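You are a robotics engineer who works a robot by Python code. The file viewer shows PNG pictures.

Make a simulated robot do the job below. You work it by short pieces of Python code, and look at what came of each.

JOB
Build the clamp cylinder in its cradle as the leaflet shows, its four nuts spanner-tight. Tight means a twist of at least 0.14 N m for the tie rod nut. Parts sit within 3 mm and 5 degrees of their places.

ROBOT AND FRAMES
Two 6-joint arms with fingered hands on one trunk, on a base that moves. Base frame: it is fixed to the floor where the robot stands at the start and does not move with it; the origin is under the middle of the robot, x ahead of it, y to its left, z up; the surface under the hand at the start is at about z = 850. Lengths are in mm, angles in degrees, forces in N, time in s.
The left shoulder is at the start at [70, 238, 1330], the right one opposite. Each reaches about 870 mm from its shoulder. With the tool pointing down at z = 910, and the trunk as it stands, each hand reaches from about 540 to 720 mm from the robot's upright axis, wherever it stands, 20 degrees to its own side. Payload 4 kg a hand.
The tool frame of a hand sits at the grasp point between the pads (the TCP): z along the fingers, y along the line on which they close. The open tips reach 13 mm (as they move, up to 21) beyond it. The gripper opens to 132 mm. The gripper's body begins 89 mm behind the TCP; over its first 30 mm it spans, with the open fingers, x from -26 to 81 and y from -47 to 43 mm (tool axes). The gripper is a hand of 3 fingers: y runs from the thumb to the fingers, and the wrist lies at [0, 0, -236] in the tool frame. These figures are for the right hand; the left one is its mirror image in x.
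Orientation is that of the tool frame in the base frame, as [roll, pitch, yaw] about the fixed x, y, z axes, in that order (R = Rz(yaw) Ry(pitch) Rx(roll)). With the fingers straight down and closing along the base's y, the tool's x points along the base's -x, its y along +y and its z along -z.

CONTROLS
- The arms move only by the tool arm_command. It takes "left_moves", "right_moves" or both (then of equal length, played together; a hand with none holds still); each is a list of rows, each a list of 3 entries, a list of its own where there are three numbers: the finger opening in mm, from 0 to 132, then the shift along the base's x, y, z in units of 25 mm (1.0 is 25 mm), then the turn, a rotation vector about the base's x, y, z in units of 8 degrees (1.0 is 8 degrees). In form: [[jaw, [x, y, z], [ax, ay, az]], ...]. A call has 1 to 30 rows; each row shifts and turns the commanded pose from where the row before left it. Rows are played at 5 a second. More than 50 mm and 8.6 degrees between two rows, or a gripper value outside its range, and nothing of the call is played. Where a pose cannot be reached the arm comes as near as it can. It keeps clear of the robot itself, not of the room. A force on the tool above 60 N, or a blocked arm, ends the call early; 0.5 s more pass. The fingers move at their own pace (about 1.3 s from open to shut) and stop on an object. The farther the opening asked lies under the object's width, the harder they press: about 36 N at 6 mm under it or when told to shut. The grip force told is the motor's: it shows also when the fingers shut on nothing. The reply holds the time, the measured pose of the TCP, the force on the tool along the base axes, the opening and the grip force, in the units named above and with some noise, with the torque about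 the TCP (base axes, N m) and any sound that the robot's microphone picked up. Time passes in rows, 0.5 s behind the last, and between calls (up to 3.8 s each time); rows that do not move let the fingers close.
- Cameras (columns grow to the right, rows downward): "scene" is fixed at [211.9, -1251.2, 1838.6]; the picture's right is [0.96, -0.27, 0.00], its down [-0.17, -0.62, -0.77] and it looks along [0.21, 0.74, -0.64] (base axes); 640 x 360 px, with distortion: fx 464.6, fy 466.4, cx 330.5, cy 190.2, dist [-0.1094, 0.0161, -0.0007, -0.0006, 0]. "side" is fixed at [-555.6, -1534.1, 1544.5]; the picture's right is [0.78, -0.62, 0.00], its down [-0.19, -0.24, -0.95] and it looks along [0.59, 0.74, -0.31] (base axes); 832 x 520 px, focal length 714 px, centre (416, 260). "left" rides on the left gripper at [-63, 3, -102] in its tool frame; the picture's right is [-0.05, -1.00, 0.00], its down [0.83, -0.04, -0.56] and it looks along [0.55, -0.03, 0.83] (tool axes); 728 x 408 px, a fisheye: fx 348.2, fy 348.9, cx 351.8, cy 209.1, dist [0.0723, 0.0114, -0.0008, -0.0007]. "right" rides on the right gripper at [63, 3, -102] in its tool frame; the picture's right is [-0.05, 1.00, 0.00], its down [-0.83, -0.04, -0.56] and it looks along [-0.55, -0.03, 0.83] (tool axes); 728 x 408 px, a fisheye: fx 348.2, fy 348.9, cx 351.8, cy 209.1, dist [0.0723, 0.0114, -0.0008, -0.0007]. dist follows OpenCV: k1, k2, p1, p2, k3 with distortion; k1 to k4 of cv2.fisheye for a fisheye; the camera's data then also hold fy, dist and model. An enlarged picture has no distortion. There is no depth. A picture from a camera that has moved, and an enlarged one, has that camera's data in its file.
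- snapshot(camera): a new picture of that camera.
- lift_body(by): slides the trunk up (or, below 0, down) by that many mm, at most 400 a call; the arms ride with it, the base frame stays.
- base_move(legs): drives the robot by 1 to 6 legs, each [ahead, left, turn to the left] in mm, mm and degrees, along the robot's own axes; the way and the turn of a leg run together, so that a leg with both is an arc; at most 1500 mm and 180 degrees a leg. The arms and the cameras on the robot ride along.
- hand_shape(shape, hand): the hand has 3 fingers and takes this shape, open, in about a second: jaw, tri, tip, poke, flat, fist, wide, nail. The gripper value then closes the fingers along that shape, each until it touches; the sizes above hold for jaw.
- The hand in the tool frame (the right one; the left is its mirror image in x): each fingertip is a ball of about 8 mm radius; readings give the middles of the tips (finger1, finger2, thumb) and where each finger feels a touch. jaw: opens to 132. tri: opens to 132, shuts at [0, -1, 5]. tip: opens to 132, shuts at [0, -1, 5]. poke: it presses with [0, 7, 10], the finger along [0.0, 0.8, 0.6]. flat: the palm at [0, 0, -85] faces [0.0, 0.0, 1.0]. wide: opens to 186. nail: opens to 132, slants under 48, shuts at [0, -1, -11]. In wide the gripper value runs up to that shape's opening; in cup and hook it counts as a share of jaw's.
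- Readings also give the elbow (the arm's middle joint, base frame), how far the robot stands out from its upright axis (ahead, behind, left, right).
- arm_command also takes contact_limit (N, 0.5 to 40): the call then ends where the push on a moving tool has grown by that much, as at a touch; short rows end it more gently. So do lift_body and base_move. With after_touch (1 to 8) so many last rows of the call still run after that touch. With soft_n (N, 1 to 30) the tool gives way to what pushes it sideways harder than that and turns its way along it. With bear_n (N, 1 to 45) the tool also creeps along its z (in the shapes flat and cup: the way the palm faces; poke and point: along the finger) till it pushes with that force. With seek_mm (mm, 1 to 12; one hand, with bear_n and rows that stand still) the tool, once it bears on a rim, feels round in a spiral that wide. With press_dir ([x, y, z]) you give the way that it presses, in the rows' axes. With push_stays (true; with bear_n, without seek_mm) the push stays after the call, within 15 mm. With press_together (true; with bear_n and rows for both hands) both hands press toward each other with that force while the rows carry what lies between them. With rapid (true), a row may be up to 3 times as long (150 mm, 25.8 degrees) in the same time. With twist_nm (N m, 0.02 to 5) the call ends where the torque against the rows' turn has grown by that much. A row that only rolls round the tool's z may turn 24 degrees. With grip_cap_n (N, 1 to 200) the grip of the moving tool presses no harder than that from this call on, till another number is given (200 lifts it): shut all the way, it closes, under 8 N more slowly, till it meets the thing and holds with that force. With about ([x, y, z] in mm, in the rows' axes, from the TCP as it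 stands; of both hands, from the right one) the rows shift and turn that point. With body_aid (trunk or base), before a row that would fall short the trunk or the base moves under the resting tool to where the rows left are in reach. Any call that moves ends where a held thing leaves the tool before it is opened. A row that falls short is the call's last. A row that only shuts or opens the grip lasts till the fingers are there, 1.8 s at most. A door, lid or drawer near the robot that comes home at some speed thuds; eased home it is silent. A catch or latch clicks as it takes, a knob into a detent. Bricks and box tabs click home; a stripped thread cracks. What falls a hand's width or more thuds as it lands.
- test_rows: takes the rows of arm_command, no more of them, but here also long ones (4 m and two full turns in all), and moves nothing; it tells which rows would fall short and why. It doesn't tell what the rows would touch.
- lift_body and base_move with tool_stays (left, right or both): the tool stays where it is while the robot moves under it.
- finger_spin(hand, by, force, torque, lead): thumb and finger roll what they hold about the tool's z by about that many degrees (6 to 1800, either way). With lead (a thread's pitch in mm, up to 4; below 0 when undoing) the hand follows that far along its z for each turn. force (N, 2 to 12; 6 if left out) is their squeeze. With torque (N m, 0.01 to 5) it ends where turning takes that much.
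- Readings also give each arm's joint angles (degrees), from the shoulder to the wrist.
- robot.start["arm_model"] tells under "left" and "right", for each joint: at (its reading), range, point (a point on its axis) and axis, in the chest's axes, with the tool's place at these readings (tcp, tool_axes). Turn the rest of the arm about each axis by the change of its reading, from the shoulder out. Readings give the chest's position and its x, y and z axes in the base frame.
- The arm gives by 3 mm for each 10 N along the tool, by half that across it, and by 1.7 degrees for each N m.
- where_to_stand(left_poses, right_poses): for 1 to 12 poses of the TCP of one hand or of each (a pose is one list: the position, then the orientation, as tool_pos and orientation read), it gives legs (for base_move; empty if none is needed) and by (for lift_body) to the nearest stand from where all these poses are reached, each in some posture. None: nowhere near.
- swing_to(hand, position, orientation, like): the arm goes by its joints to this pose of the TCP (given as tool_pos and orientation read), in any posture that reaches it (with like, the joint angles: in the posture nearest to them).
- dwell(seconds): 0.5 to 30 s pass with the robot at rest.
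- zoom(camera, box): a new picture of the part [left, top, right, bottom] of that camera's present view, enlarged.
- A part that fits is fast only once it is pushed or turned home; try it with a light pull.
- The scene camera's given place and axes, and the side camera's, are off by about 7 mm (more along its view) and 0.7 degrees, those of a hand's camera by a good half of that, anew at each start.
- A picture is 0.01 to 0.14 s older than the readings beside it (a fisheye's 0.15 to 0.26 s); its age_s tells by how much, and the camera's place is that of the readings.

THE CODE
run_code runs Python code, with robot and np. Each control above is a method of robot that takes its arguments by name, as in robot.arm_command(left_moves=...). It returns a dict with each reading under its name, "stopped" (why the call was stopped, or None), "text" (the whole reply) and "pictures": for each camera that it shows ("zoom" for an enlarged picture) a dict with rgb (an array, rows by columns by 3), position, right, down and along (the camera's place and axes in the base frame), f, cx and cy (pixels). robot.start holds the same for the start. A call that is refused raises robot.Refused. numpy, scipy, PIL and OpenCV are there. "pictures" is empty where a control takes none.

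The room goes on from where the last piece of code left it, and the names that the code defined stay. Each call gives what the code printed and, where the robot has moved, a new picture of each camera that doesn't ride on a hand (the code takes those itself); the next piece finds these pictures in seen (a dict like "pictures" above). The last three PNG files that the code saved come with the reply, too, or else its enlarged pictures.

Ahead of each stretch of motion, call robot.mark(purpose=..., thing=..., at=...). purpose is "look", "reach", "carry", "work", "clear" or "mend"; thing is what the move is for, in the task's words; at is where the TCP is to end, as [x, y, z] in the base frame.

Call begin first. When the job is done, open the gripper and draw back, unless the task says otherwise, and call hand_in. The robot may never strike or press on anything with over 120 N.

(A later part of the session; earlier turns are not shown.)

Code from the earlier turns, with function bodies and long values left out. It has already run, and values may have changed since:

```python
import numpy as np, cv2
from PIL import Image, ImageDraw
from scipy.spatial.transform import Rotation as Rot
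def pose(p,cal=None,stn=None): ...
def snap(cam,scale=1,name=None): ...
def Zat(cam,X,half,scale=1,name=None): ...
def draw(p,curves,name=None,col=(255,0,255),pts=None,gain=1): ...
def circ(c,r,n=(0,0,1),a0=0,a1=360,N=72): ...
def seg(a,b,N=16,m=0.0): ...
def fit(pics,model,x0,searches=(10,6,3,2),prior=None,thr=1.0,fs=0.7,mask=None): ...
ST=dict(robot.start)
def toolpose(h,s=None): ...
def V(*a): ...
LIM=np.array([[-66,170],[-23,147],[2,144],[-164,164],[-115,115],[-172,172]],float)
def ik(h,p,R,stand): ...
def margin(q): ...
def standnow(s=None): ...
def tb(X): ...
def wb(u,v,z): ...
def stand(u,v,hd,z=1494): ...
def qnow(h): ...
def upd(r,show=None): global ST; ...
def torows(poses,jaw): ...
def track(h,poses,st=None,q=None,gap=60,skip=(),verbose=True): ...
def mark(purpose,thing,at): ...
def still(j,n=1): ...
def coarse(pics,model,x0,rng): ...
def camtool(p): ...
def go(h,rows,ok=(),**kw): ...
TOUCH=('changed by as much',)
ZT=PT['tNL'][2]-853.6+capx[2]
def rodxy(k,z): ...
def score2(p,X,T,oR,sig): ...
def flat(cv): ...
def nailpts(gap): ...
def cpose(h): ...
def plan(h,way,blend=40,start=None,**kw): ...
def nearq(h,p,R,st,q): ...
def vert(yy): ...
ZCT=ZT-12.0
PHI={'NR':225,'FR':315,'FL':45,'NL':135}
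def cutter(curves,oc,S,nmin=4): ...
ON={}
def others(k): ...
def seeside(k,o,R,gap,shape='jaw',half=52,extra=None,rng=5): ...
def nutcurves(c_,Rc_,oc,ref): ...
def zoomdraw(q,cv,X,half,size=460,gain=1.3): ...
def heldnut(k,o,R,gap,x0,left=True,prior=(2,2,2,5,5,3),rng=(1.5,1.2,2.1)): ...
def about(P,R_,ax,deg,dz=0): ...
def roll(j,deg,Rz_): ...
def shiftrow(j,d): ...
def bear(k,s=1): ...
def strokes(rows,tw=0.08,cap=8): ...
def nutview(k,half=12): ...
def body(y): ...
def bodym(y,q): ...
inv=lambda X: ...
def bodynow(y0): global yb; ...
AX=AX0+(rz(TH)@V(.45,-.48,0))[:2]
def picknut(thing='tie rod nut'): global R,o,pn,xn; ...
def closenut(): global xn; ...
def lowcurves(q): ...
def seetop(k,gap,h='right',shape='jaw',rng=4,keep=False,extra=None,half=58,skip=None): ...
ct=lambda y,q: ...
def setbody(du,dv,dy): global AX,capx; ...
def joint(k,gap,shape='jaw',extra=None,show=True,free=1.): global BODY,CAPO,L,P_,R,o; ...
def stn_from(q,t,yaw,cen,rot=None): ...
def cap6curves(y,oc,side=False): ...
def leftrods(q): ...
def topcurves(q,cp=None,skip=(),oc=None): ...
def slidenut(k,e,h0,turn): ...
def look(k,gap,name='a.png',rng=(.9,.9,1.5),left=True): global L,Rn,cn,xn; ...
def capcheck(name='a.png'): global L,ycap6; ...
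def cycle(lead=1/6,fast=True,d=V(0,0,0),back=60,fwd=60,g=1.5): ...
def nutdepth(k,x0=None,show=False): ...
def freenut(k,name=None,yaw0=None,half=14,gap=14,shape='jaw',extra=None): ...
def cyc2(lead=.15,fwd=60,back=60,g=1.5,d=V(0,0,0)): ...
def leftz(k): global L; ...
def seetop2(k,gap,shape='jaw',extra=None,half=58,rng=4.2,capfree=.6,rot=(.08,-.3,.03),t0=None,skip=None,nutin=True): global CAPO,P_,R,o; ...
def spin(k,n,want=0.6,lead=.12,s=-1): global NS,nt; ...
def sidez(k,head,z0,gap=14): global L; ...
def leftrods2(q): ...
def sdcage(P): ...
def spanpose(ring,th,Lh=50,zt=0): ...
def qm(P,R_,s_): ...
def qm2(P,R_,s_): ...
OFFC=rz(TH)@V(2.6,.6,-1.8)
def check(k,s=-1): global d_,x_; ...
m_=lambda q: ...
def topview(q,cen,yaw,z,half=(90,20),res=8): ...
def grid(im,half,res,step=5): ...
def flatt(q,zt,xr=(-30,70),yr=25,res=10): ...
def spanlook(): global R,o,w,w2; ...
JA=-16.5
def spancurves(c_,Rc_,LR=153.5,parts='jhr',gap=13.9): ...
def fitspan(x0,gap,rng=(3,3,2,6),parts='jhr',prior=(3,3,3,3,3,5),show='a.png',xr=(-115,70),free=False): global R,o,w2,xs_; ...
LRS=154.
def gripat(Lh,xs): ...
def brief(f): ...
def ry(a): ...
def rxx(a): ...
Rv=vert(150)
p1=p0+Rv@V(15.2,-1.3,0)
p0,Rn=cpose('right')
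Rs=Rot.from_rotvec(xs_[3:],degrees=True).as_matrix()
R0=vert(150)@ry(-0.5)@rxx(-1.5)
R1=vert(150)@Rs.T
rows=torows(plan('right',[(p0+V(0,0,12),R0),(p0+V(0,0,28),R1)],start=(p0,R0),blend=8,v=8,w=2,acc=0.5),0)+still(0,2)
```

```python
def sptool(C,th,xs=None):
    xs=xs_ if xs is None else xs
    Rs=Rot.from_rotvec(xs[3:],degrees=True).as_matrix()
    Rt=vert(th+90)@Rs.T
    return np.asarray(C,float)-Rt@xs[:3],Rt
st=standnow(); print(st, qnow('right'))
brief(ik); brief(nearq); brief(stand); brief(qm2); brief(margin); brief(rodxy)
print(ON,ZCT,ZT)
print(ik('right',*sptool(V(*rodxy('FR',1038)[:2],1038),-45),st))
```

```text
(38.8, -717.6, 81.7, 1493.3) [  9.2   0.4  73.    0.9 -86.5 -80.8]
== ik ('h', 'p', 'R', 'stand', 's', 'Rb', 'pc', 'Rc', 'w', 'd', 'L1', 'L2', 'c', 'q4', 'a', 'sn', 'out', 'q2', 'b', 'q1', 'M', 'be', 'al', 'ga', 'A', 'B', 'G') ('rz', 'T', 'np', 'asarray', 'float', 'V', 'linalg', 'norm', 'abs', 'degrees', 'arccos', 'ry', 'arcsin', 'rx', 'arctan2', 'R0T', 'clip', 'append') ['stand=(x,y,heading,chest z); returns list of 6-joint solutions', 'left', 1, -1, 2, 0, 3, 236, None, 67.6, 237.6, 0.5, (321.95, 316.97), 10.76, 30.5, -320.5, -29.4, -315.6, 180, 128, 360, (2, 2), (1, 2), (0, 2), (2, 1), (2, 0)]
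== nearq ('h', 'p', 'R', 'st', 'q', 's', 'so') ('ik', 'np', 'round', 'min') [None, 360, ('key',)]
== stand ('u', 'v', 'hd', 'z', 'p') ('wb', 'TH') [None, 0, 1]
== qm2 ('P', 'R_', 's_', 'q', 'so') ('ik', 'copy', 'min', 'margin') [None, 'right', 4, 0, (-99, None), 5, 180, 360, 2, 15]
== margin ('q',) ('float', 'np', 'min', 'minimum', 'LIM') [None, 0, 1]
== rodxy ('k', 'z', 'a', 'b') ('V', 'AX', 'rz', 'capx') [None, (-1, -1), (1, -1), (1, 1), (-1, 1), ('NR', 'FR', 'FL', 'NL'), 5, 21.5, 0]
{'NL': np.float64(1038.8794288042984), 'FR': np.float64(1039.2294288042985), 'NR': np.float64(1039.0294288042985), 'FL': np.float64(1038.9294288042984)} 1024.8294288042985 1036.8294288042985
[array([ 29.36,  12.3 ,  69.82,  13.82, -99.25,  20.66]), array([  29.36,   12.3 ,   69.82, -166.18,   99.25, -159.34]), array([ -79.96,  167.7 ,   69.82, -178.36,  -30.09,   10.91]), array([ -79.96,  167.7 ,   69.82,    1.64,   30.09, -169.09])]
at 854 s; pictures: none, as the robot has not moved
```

```python
o,R=toolpose('right')
print([np.round(s,1) for s in ik('right',o,R,st)][:1],qnow('right'),LIM)
def nutC(k,z): 
    p=rodxy(k,z); return V(p[0],p[1],z)
for dz in (0,-60,-100,-150):
    s_=(st[0],st[1],st[2],st[3]+dz)
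    print('trunk',dz)
    for k in ('FR','NL','NR','FL'):
        ph=(PHI[k]+180)%360-180
        if k=='NL': ph=135
        out=[]
        for th in range(int(ph)-75,int(ph)+76,15):
            P,Rt=sptool(nutC(k,1039)+OFFC,th)
            so=ik('right',P,Rt,s_)
            m=max([margin(q) for q in so]) if so else -99
            so2=ik('right',P+V(0,0,40),Rt,s_)
            m2=max([margin(q) for q in so2]) if so2 else -99
            out.append('%d:%d/%d'%(th,m,m2))
        print(' ',k,' '.join(out))
```

```text
[array([ 10.2,   0.3,  71.1,   0.8, -85.6, -80.8])] [  9.2   0.4  73.    0.9 -86.5 -80.8] [[ -66.   170. ]
 [ -10.5  147. ]
 [   2.   144. ]
 [-164.   164. ]
 [-115.   115. ]
 [-172.   172. ]]
trunk 0
  FR -120:12/6 -105:12/6 -90:13/6 -75:14/7 -60:15/8 -45:16/9 -30:17/10 -15:19/12 0:20/14 15:19/16 30:17/17
  NL 60:-99/-99 75:-99/-99 90:-99/5 105:-99/4 120:3/2 135:2/1 150:1/0 165:-5/-4 180:0/0 195:1/1 210:3/2
  NR -210:1/1 -195:-4/-3 -180:1/0 -165:2/1 -150:4/3 -135:6/4 -120:9/4 -105:11/4 -90:11/4 -75:11/5 -60:12/6
  FL -30:19/16 -15:18/19 0:15/18 15:-99/16 30:-99/-99 45:-99/-99 60:-99/-99 75:-99/-99 90:-99/-99 105:-99/8 120:-99/7
trunk -60
  FR -120:2/-3 -105:3/-3 -90:3/-2 -75:4/-1 -60:5/0 -45:6/0 -30:7/1 -15:9/3 0:11/5 15:12/6 30:14/8
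  NL 60:9/8 75:7/7 90:5/5 105:4/3 120:2/2 135:1/1 150:0/0 165:-4/-3 180:0/0 195:0/0 210:2/0
  NR -210:0/0 -195:-3/-2 -180:0/-1 -165:1/-2 -150:2/-3 -135:1/-4 -120:1/-5 -105:1/-5 -90:1/-4 -75:2/-4 -60:2/-3
  FL -30:13/7 -15:16/9 0:18/12 15:17/16 30:-99/15 45:-99/14 60:-99/-99 75:-99/11 90:-99/9 105:8/8 120:7/6
trunk -100
  FR -120:-3/-9 -105:-3/-9 -90:-2/-8 -75:-1/-7 -60:0/-6 -45:0/-4 -30:1/-3 -15:3/-2 0:5/0 15:6/1 30:8/2
  NL 60:8/8 75:7/7 90:5/5 105:3/3 120:2/2 135:1/0 150:0/0 165:-3/-3 180:0/-2 195:0/-4 210:0/-5
  NR -210:0/-5 -195:-2/-6 -180:-1/-7 -165:-2/-8 -150:-3/-9 -135:-4/-10 -120:-5/-11 -105:-5/-11 -90:-4/-10 -75:-4/-10 -60:-3/-9
  FL -30:7/1 -15:9/4 0:12/6 15:16/9 30:15/12 45:14/14 60:-99/12 75:11/11 90:9/9 105:8/8 120:6/6
trunk -150
  FR -120:-10/-16 -105:-10/-16 -90:-9/-15 -75:-8/-14 -60:-7/-12 -45:-6/-11 -30:-4/-9 -15:-3/-8 0:-1/-6 15:0/-5 30:1/-3
  NL 60:8/3 75:7/3 90:5/2 105:3/0 120:2/-1 135:0/-3 150:0/-5 165:-3/-7 180:-4/-9 195:-5/-10 210:-6/-12
  NR -210:-6/-11 -195:-7/-13 -180:-9/-14 -165:-10/-15 -150:-11/-17 -135:-12/-18 -120:-12/-18 -105:-12/-18 -90:-12/-18 -75:-11/-17 -60:-10/-15
  FL -30:0/-4 -15:2/-2 0:5/0 15:8/3 30:11/6 45:13/8 60:12/9 75:11/8 90:9/6 105:8/4 120:6/1
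at 854 s; pictures: none, as the robot has not moved
```

```python
def spanpts(P,Rt,xs=None):
    xs=xs_ if xs is None else xs
    Rs=Rot.from_rotvec(xs[3:],degrees=True).as_matrix()
    a=np.radians(np.arange(0,360,30))
    head=np.c_[-2+15.5*np.cos(a),1+15.5*np.sin(a),0*a+5]
    ring=np.c_[-154+11*np.cos(a),2.7+11*np.sin(a),0*a+7]
    x=np.arange(-140,-10,10.); hd=np.r_[np.c_[x,0*x+10,0*x+4],np.c_[x,0*x-5,0*x+4]]
    T=xs[:3]+np.r_[head,ring,hd]@Rs.T
    return P+T@Rt.T
def cyldist(X,r=0):
    B=np.array([tb(x-OFFC) for x in X]); a=tb(V(AX[0],AX[1],1000))
    B[:,:2]-=a[:2]
    def box(c,h): return np.linalg.norm(np.maximum(np.abs(B-c)-h,0),axis=1)
    d=np.minimum(box(V(0,0,940),V(33,33,85)),box(V(-42,0,940),V(12,8,85)))
    for sx in(-1,1):
        for sy in(-1,1):
            d=np.minimum(d,np.hypot(np.maximum(np.hypot(B[:,0]-21.5*sx,B[:,1]-21.5*sy)-7.5,0),np.maximum(B[:,2]-1039.2,0)))
    d=np.minimum(d,np.hypot(np.maximum(np.hypot(B[:,0],B[:,1])-9.5,0),np.maximum(B[:,2]-1066,0)))
    d=np.minimum(d,box(V(0,0,860),V(65,65,8)))
    return (d-r).min()
NP_=nailpts(10)
def pathclear(poses):
    a=[cyldist(spanpts(P,Rt)) for P,Rt in poses]; b=[cyldist(P+NP_[:,:3]@Rt.T,NP_[:,3]) for P,Rt in poses]
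    print('  spanner',np.round(a).astype(int),'\n  fingers',np.round(b).astype(int))
CH={'FR':1.1,'NL':11.2,'NR':2.9,'FL':52.3}
k='FR'; th0=CH[k]-16.5
pH,RH=sptool(nutC(k,ON[k]+5+7)+OFFC,th0)
p0,Rn=cpose('right')
def sphand(uvz,th):
    Rs=Rot.from_rotvec(xs_[3:],degrees=True).as_matrix()
    return wb(*uvz),vert(th+90)@Rs.T
way=[sphand((-50,-150,925),50),sphand((45,-125,1060),0),sphand((74,-50,1064),th0),(pH,RH)]
way[-1]=(pH,RH)
poses=plan('right',way,start=(p0,vert(150)@Rot.from_rotvec([-0.22,-4.52,-0.3],degrees=True).as_matrix().T),blend=40,v=30,w=6)
print(len(poses),tb(pH)); pathclear(poses); _=track('right',poses,skip=('cage',))
```

```text
17 [  78.57  -32.64 1035.67]
  spanner [10 14 21 30 36 44 56 71 81 87 92 83 66 43 18  9  7] 
  fingers [44 48 61 74 62 51 44 42 47 49 57 58 49 43 39 33 32]
  16 rows; q min [   7.    0.   59.    1. -111.  -81.] max [ 38.  16.  91.  18. -86. -10.] end [ 38.  11.  59.  12. -98. -11.] margin 4.4 max step 9.0 clear (51, 'prod/finger')
at 854 s; pictures: scene, side
```

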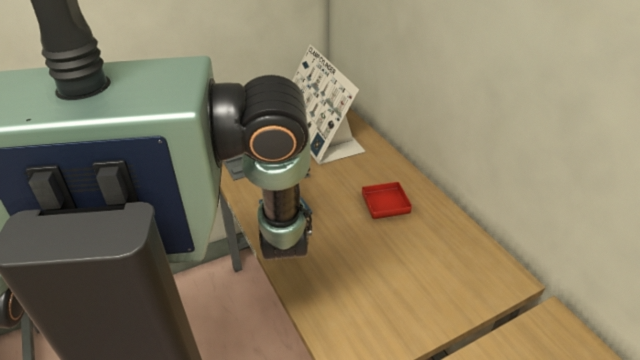

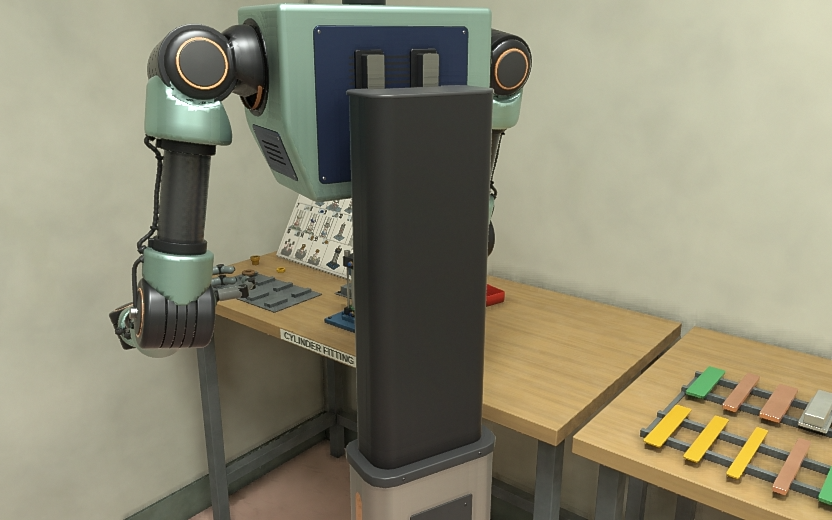

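```python
pH,RH=sptool(nutC(k,ON[k]+5+9)+OFFC,th0)
way=[sphand((-45,-150,925),50),sphand((62,-115,1050),-3),sphand((77,-52,1056),th0),(pH,RH)]
poses=plan('right',way,start=(p0,vert(150)@Rot.from_rotvec([-0.22,-4.52,-0.3],degrees=True).as_matrix().T),blend=40,v=26,w=6)
pathclear(poses); _=track('right',poses,skip=('cage',))
mark('carry','spanner',pH)
r=go('right',torows(poses,0)+still(0,3))
print(ST['right_fingertips'],ST.get('right_touch'))
fitspan(xs_,ST['right_finger_gap'])
q=Zat('left',nutC(k,1040),45,name='l.png')
```

```text
spanner [10 14 19 27 33 40 51 66 75 81 83 81 73 55 33 21 10  7] 
  fingers [44 47 57 74 63 51 43 38 36 36 40 47 49 44 41 38 34 33]
  17 rows; q min [   8.    0.   59.    1. -108.  -81.] max [ 38.  17.  87.  19. -86. -10.] end [ 38.  12.  59.  12. -98. -11.] margin 7.2 max step 7.1 clear (53, 'prod/finger')
t=858.2 right tb=[  77.66  -33.4  1036.9 ] pos=[448.0, -177.9, 1036.9] ori=[-179.4, -3.0, 177.3] F=[0.2, 0.1, -0.6] T=[-0.01, 0.04, 0.02] gap=9.7 grip=9.9 q=[  36.   12.   62.   13. -100.  -11.]
   stopped: None | left_mean force: [0.2, 0.08, 0.25] | right_mean force: [0.39, 0.11, -0.71] | right_touch: [[11.4, 5.3, -11.9], [-12.6, 6.5, -11.5], [-0.2, -8.1, -12.1]] | right joints allow a turn about the tool's z of: [180.0, -160.0]
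[[12.3, 12.2, -11.3], [-12.2, 11.9, -11.3], [-0.5, -14.9, -12.3]] [[11.4, 5.3, -11.9], [-12.6, 6.5, -11.5], [-0.2, -8.1, -12.1]]
  spanner in tool [ 55.51  -4.81 -11.    -0.03  -2.33  -0.29 154.  ] med 0.61
at 858 s; pictures: scene, side, a.png, l.png
```

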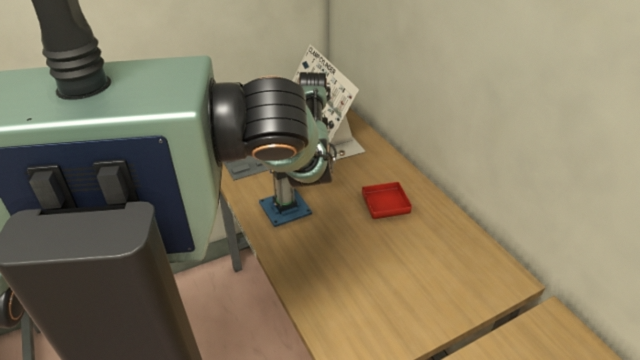

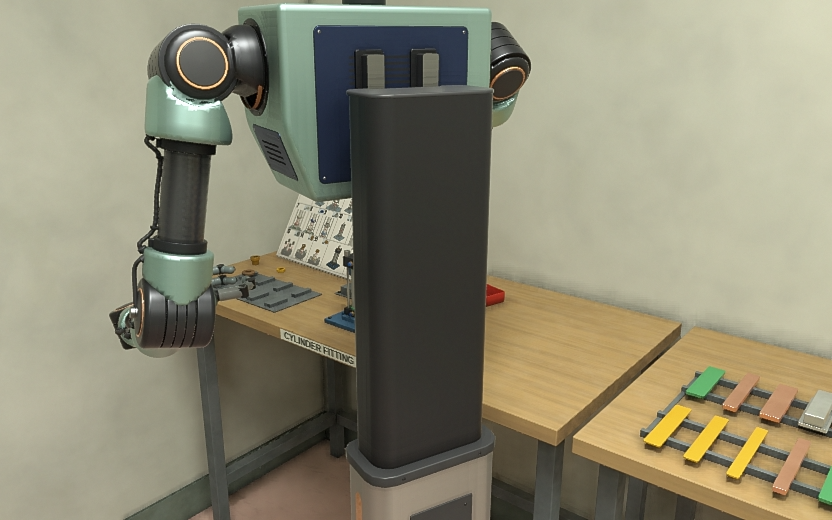

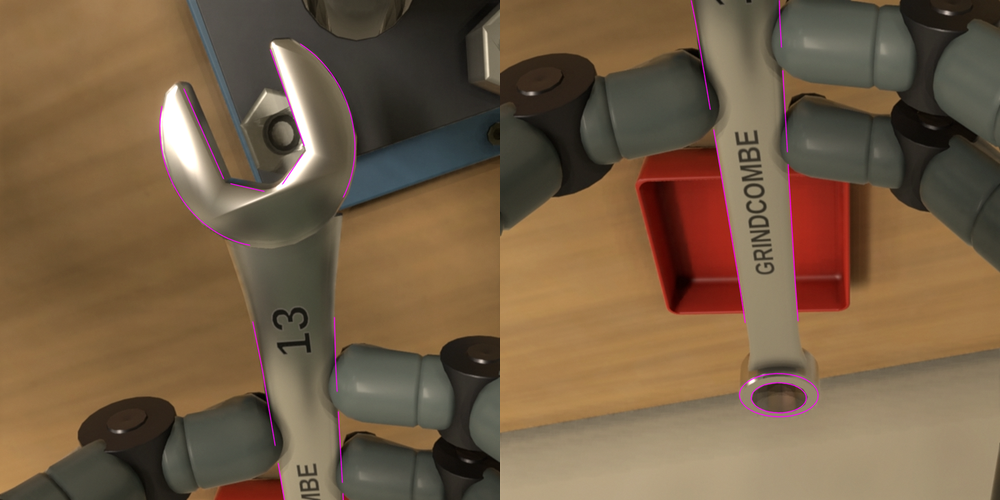

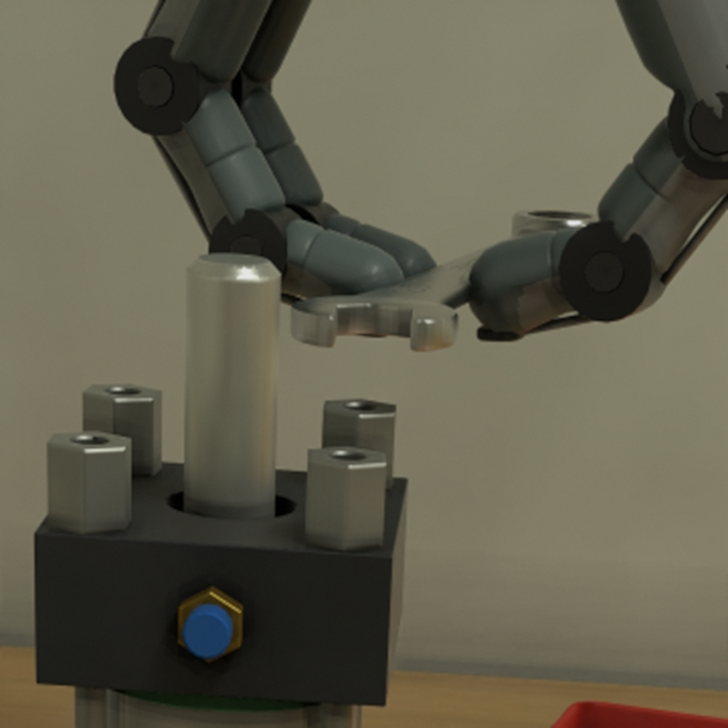

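```python
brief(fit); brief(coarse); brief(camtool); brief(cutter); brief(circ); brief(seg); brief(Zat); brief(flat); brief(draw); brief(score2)
w=snap('right'); o,R=camtool(w); print(o,R,toolpose('right')[0])
q=Zat('right',o+R@V(50,0,0),30,name='a.png')
print(q['rgb'].shape,q['f'])
```

```text
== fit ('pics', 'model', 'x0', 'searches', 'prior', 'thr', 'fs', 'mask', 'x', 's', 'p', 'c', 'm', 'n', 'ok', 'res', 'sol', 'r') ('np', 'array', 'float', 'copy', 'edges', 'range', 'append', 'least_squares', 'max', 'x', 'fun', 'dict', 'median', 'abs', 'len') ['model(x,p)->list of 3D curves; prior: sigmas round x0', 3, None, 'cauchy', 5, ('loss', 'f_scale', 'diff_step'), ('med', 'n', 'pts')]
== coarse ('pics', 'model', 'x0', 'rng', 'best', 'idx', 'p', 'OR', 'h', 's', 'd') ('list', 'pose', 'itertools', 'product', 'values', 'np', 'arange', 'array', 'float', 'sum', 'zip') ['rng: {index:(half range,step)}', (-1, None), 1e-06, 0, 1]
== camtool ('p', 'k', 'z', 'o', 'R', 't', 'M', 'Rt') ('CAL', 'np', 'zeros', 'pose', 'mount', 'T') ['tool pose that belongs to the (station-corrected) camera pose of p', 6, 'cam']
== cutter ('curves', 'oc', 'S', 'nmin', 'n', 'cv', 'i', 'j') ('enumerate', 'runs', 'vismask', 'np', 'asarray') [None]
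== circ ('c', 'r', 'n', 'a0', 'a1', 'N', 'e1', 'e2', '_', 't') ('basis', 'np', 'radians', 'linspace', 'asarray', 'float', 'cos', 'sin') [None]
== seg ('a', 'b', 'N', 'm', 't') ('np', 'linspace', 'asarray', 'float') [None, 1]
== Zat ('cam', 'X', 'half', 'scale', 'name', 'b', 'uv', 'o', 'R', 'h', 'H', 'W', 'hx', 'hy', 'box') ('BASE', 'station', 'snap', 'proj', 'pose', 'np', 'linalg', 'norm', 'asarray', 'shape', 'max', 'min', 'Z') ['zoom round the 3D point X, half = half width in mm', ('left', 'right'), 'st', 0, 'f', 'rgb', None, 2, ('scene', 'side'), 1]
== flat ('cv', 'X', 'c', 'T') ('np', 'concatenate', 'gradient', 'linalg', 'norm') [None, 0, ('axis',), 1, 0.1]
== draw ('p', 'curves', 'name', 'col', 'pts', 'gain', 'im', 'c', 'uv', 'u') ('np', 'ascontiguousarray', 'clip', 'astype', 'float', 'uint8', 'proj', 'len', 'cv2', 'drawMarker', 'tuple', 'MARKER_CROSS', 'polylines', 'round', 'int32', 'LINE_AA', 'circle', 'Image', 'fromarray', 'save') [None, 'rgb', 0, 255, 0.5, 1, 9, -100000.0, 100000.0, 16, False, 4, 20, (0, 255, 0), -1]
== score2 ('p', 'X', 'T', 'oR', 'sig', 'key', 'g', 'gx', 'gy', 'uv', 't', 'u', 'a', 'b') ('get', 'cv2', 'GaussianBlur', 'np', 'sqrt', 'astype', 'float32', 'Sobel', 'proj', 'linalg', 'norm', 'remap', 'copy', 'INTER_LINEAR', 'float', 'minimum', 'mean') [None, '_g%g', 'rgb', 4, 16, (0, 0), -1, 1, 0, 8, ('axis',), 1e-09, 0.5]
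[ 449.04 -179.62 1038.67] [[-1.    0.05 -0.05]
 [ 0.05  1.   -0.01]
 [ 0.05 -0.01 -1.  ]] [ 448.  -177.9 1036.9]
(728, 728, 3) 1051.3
at 858 s; pictures: a.png
```

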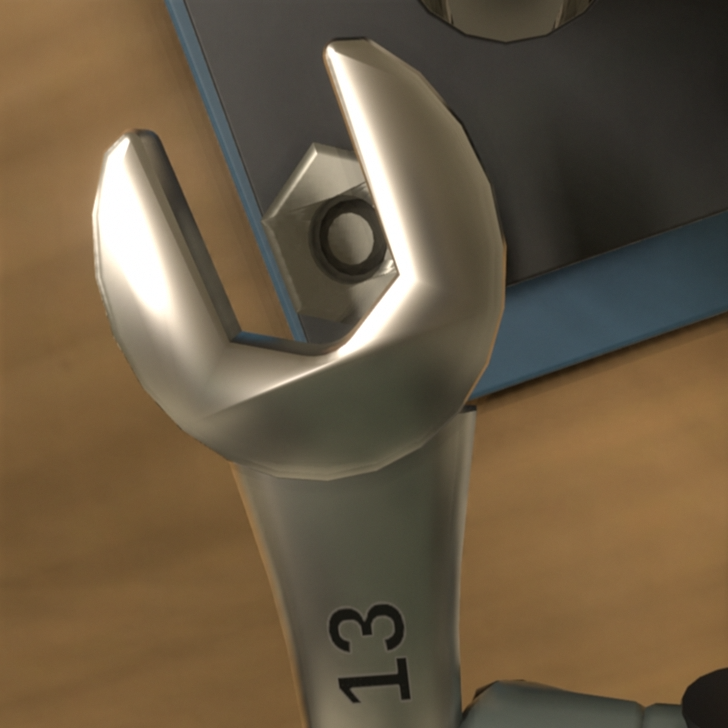

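```python
def spframe(w,xs=None):
    xs=xs_ if xs is None else xs
    o,R=camtool(w); Rs=Rot.from_rotvec(xs[3:],degrees=True).as_matrix()
    return o+R@xs[:3],R@Rs
AJ=np.radians(JA); EA=V(np.cos(AJ),np.sin(AJ),0); EB=V(-np.sin(AJ),np.cos(AJ),0)
def ingap(T,cam,m=0.35):
    ok=np.ones(len(T),bool)
    for z in (0,5):
        f=(z-cam[2])/(T[:,2]-cam[2]); P=cam+(T-cam)*f[:,None]
        s=P@EA; t=P@EB
        g=((np.abs(t)<6.95-m)&(s>-(8.0-m)+np.abs(t)/np.sqrt(3)))|(s>10.6)|(np.hypot(P[:,0],P[:,1])>16.5)&(s>0)
        ok&=g|(T[:,2]<z)
    return ok
def nutjaw(h,xy=None,rng=5,show='b.png',yaw=0,rh=3.0):
    w=snap('right'); S0,SR=spframe(w)
    q=Zat('right',S0+SR@V(-1,0,3),17)
    S0,SR=spframe(q)
    OR=pose(q); cam=SR.T@(OR[0]-S0)
    up=SR.T@V(0,0,-1)
    def curves(x):
        c=V(x[0],x[1],x[2]); Rn=Rot.align_vectors([up],[[0,0,1]])[0].as_matrix()
        an=np.radians(JA+x[3]+np.arange(7)*60)
        H=c+np.c_[7.5*np.cos(an),7.5*np.sin(an),0*an+0.55]@Rn.T
        cv=[np.linspace(H[i]*0.9+H[i+1]*0.1,H[i]*0.1+H[i+1]*0.9,16) for i in range(6)]
        t=np.radians(np.arange(0,361,8))
        cv.append(c+np.c_[rh*np.cos(t),rh*np.sin(t),0*t+0.3]@Rn.T)
        cv.append(c+np.c_[2.0*np.cos(t),2.0*np.sin(t),0*t+2.2]@Rn.T)
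        return cv
    def cutm(x):
        keep=[]
        for i,c in enumerate(curves(x)):
            ok=ingap(c,cam); j=0
            while j<len(c):
                if ok[j]:
                    e=j
                    while e<len(c) and ok[e]: e+=1
                    if e-j>=4: keep.append((i,j,e))
                    j=e
                else: j+=1
        return keep
    x=np.r_[(0,0) if xy is None else xy,5+h,yaw]; best=(-1,None)
    for dx in np.arange(-rng,rng+.01,0.35):
        for dy in np.arange(-rng,rng+.01,0.35):
            y=x+np.r_[dx,dy,0,0]; cv=curves(y); kp=cutm(y)
            if len(kp)<2: continue
            X,T=flat([S0+cv[i][a:b]@SR.T for i,a,b in kp]); sc=score2(q,X,T,OR,4)*np.sqrt(len(X))
            if sc>best[0]: best=(sc,y)
    x=best[1]
    for it in range(2):
        kp=cutm(x)
        m=lambda y,p:[S0+curves(y)[i][a:b]@SR.T for i,a,b in kp]
        x,inf=fit([q],m,x,searches=(10,6,4) if it==0 else (5,4),prior=(2,2,1.0,6))
    Image.fromarray(draw(q,m(x,q)+spancurves(S0,SR,LRS,parts='j'))).save(show)
    g=x[:3]+up*(2.5-x[2])/up[2]
    print('  nut in spanner frame',x.round(2),' along/across jaws %.2f %.2f  under jaws %.1f'%(g@EA,g@EB,x[2]-5),'tilt',np.degrees(up[:2]).round(1),'med %.2f'%inf['med'])
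    return x,g,SR
xn,g,SR=nutjaw(11,(0,3))
```

```text
nut in spanner frame [-0.05  2.63 14.06  0.91]  along/across jaws -0.64 2.39  under jaws 9.1 tilt [-0.6  0.8] med 0.45
at 858 s; pictures: b.png
```

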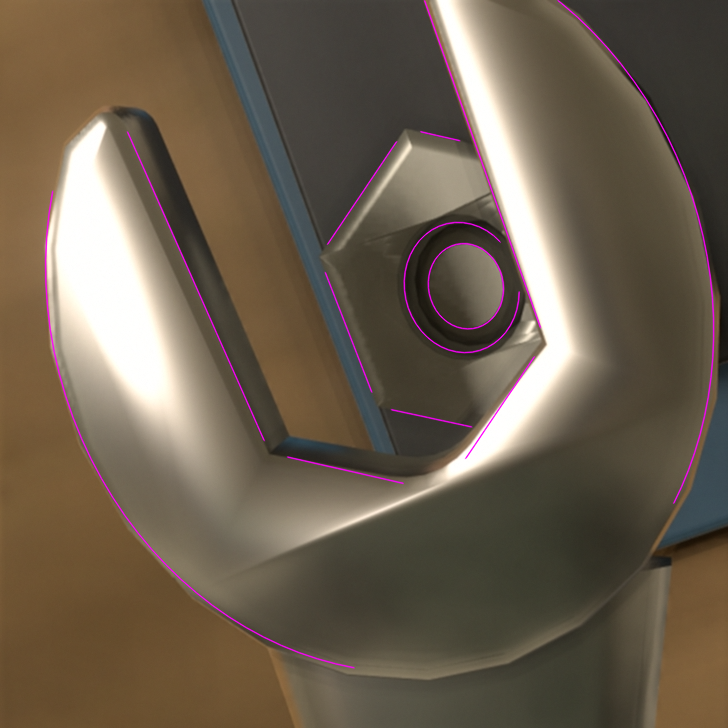

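```python
def jawfaces(q,S0,SR,show=None):
    def m(x,p):
        s=np.linspace(-2.5,7.5,30)
        L=np.outer(s,EA)+np.outer(x[0]+np.radians(x[2])*s,EB)+V(0,0,4.7)
        Rr=np.outer(s,EA)+np.outer(x[1]+np.radians(x[3])*s,EB)+V(0,0,0.4)
        return [S0+L@SR.T,S0+Rr@SR.T]
    x,inf=fit([q],m,np.r_[-6.5,6.9,0,0],searches=(7,5,4),prior=(1,1,2,2))
    if show: Image.fromarray(draw(q,m(x,q))).save(show)
    return x,inf['med']
w=snap('right'); S0,SR=spframe(w)
q=Zat('right',S0+SR@V(-1,0,3),17); S0,SR=spframe(q)
print(jawfaces(q,S0,SR,'a.png'), SR.T@(pose(q)[0]-S0))
```

```text
(array([-6.81,  6.96,  0.46, -0.86]), 0.12084294694230358) [  5.04  13.66 -86.71]
at 858 s; pictures: a.png
```

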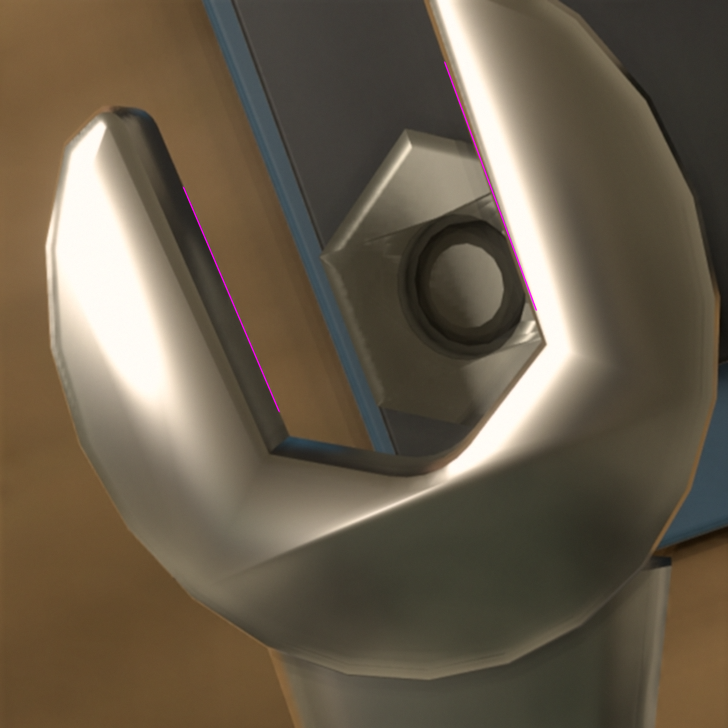

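```python
def sprows(d,dyaw=0,tilt=None,n=4,settle=3,dfirst=True):
    """rows that shift the jaws' centre by d (base) and turn the spanner about it"""
    o,R=toolpose('right'); rv=V(0,0,dyaw)+(0 if tilt is None else tilt)
    c=R@xs_[:3]; Q=Rot.from_rotvec(rv,degrees=True).as_matrix()
    D=np.asarray(d,float)+c-Q@c
    s=np.diff(0.5-0.5*np.cos(np.pi*np.arange(n+1)/n))
    return [[0.0,list(map(float,D*f/25)),list(map(float,rv*f/8))] for f in s]+still(0,settle)
def aim(xn,g,SR,s_t=1.0,t_t=0.07):
    d=SR@(V(g[0],g[1],0)-s_t*EA-t_t*EB); d[2]=0
    tilt=np.degrees(np.cross(SR[:,2],V(0,0,-1)))
    return d,-xn[3],tilt
d,dy,tilt=aim(xn,g,SR); print(tb(d)-tb(V(0,0,0)),dy,tilt)
mark('reach','tie rod nut',cpose('right')[0]+d+V(0,0,-16))
r=go('right',sprows(d+V(0,0,-8.5),dy,tilt,n=4),ok=TOUCH,contact_limit=1.5)
fitspan(xs_,ST['right_finger_gap'],parts='jhr')
xn,g,SR=nutjaw(2.5,(1,0),rng=2.5)
q=Zat('left',nutC(k,1040),30,name='l.png')
```

```text
[1.58 2.37 0.  ] -0.9138940135727438 [ 0.72 -0.64  0.  ]
t=859.8 right tb=[  80.89  -29.92 1029.2 ] pos=[450.4, -173.8, 1029.2] ori=[-179.7, -2.5, 176.0] F=[0.1, -0.5, -1.0] T=[-0.01, 0.0, -0.01] gap=9.3 grip=9.8 q=[ 36.  12.  60.  12. -98. -10.]
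   stopped: None | left_mean force: [-0.21, -0.01, -0.28] | right_mean force: [-0.06, 0.05, -0.33] | right_touch: [[11.6, 5.5, -9.9], [-11.1, 6.4, -11.0], [1.1, -8.0, -12.5]] | right joints allow a turn about the tool's z of: [180.0, -160.0]
  spanner in tool [ 55.19  -3.59  -9.56   0.37  -2.01   0.9  154.  ] med 0.76
  nut in spanner frame [-0.14 -0.1   6.55 -0.47]  along/across jaws -0.04 -0.17  under jaws 1.6 tilt [-0.7  0.7] med 1.14
at 860 s; pictures: scene, side, a.png, b.png, l.png
```

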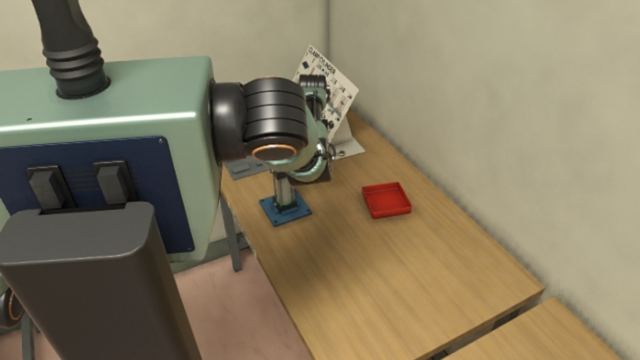

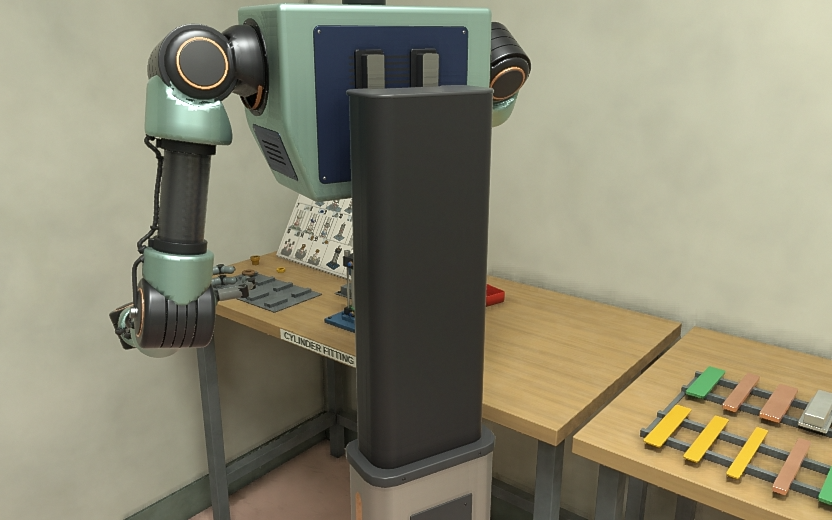

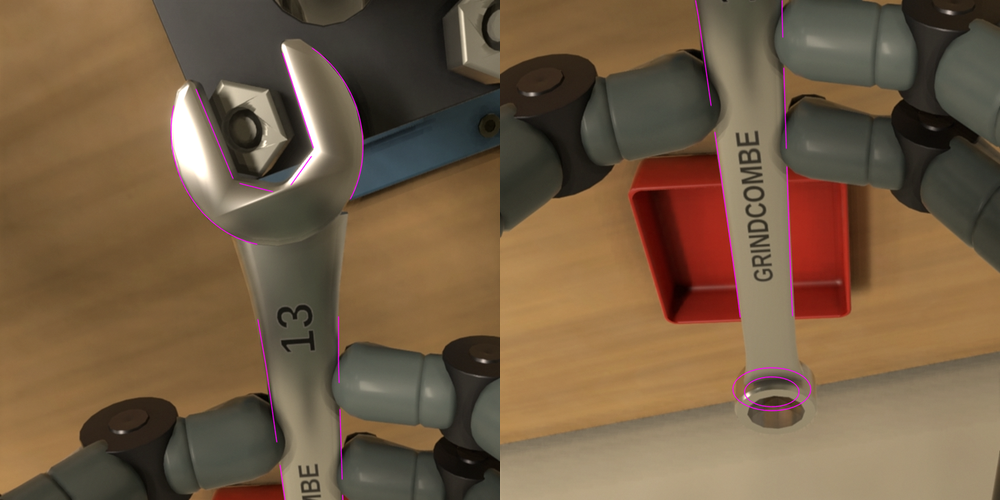

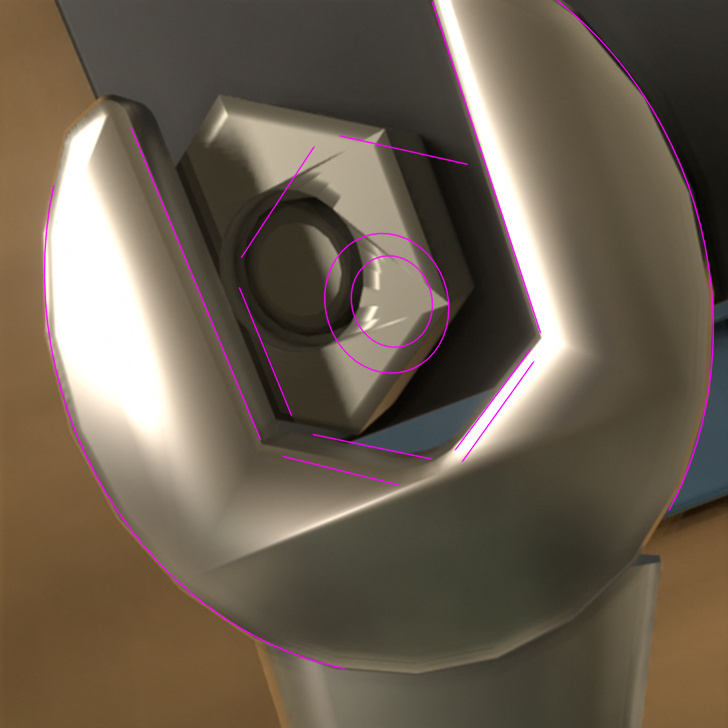

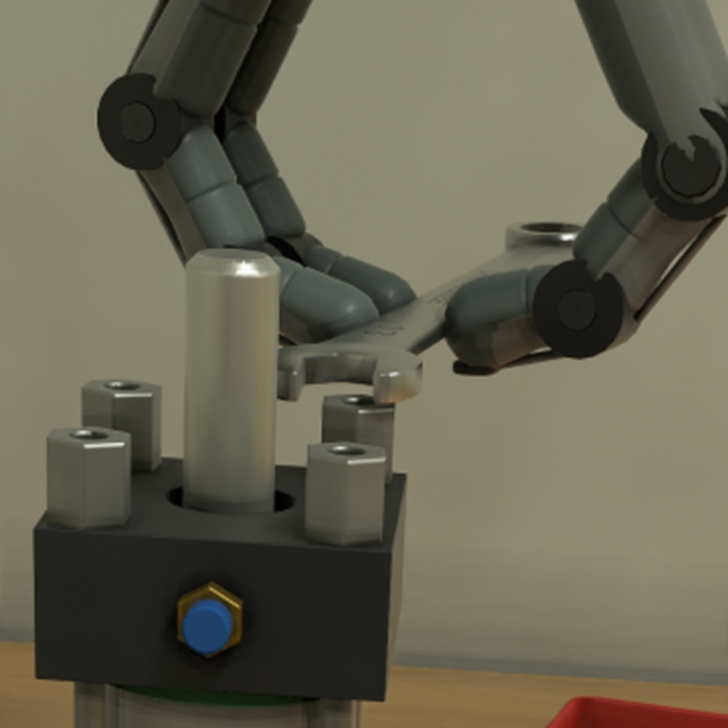

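```python
xs0=xs_.copy()
for pit in (-3.5,-5):
    x0=xs0.copy(); x0[4]=pit
    fitspan(x0,ST['right_finger_gap'],rng=(2,2,2,3),prior=(3,3,3,5,3,5))
print(ST['right_fingertips'],ST['right_touch'])
w=snap('right'); o,R=camtool(w)
q=Zat('right',o+R@V(0,0,-11),32,name='b.png')
q=Zat('left',o+R@V(0,0,-11),28,name='l.png')
```

```text
spanner in tool [ 55.54  -3.87  -8.51   0.92  -4.53   0.45 154.  ] med 0.61
  spanner in tool [ 55.52  -3.85  -8.47   1.34  -4.55   0.46 154.  ] med 0.66
[[11.9, 12.7, -9.1], [-12.2, 11.9, -11.3], [0.5, -14.2, -12.7]] [[11.6, 5.5, -9.9], [-11.1, 6.4, -11.0], [1.1, -8.0, -12.5]]
at 860 s; pictures: a.png, b.png, l.png
```

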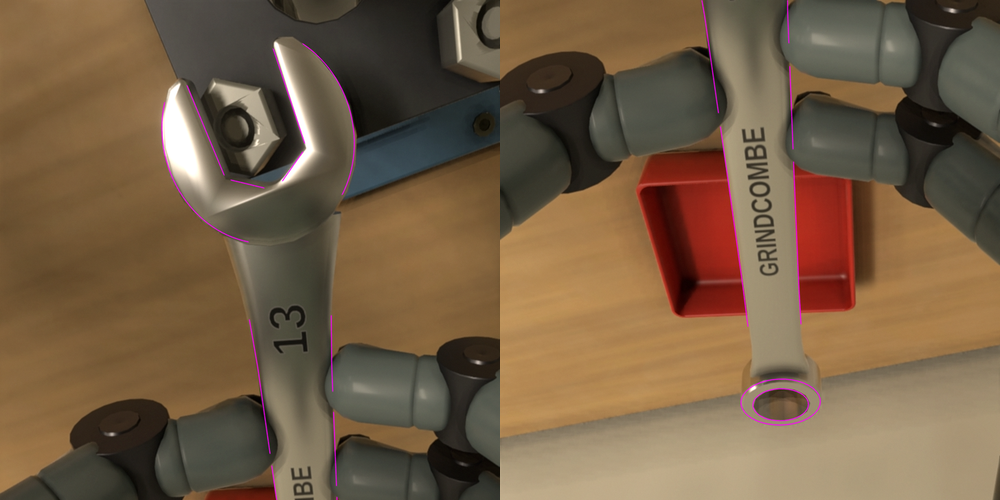

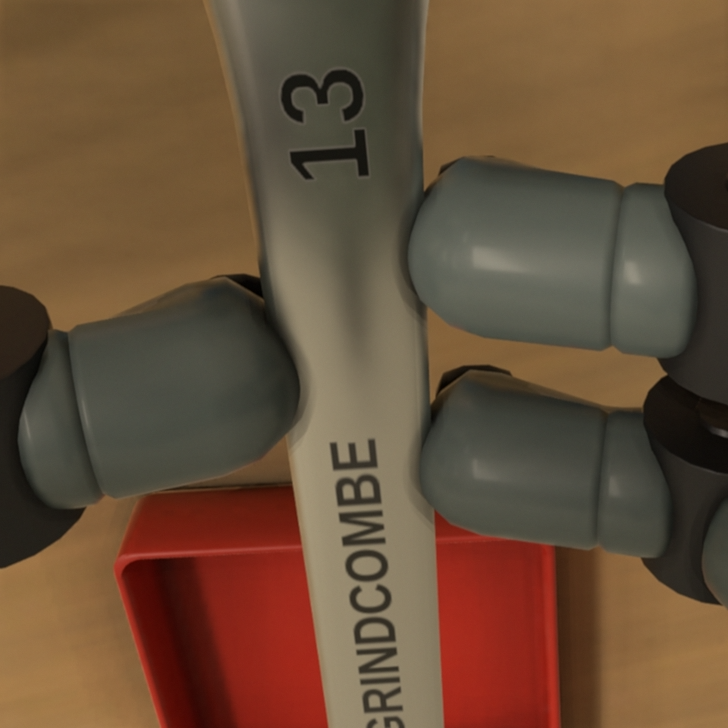

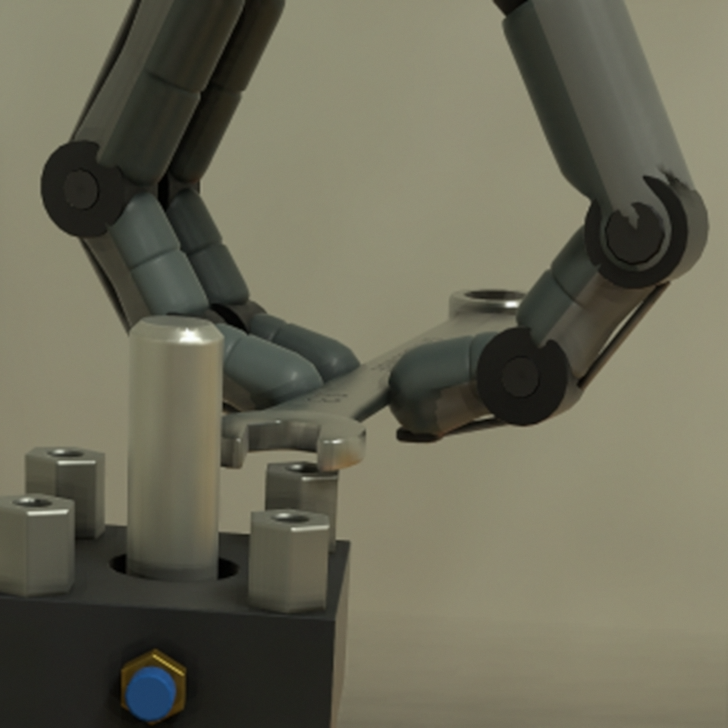

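```python
xn,g,SR=nutjaw(1.5,(1.5,-3.5),rng=1.5)
```

```text
nut in spanner frame [ 1.31 -3.88  3.64 -0.97]  along/across jaws 2.33 -3.39  under jaws -1.4 tilt [1.8 1.7] med 0.60
at 860 s; pictures: b.png
```

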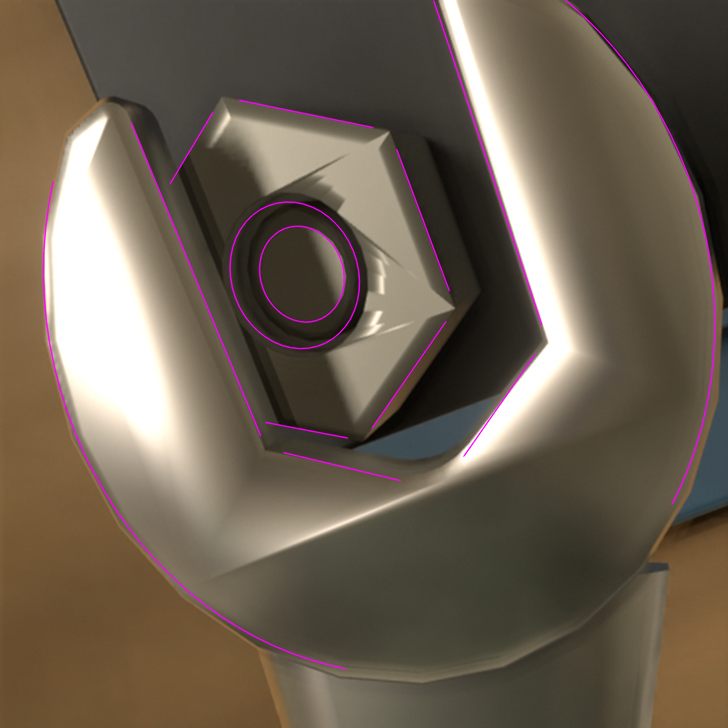

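```python
print('cmd',tb(cpose('right')[0]),'read',tb(toolpose('right')[0]))
r=robot.dwell(seconds=1.5); upd(r)
print('cmd',tb(cpose('right')[0]),'read',tb(toolpose('right')[0]),ST['right_fingertips'],ST['right_touch'],ST['right_mean force'])
fitspan(xs_,ST['right_finger_gap'],rng=(2,2,2,3),prior=(3,3,3,3,3,5))
xn,g,SR=nutjaw(-1,(1.3,-3.5),rng=2)
```

```text
cmd [  80.22  -31.15 1030.33] read [  80.89  -29.92 1029.2 ]
   stopped: None | left_mean force: [0.16, 0.14, -0.04] | right_mean force: [0.07, 0.12, -0.59] | right_touch: [[11.9, 6.2, -9.8], [-11.1, 5.0, -10.8], [0.0, -7.8, -12.5]]
cmd [  80.12  -31.06 1030.1 ] read [  80.89  -29.92 1029.2 ] [[11.6, 12.5, -10.8], [-12.2, 11.9, -11.3], [0.5, -14.2, -12.7]] [[11.9, 6.2, -9.8], [-11.1, 5.0, -10.8], [0.0, -7.8, -12.5]] [0.07, 0.12, -0.59]
  spanner in tool [ 55.51  -4.44  -9.86   0.65  -3.31  -0.05 154.  ] med 0.55
  nut in spanner frame [ 1.49 -3.37  5.17 -0.47]  along/across jaws 2.37 -2.86  under jaws 0.2 tilt [0.6 1. ] med 0.55
at 861 s; pictures: scene, side, a.png, b.png
```

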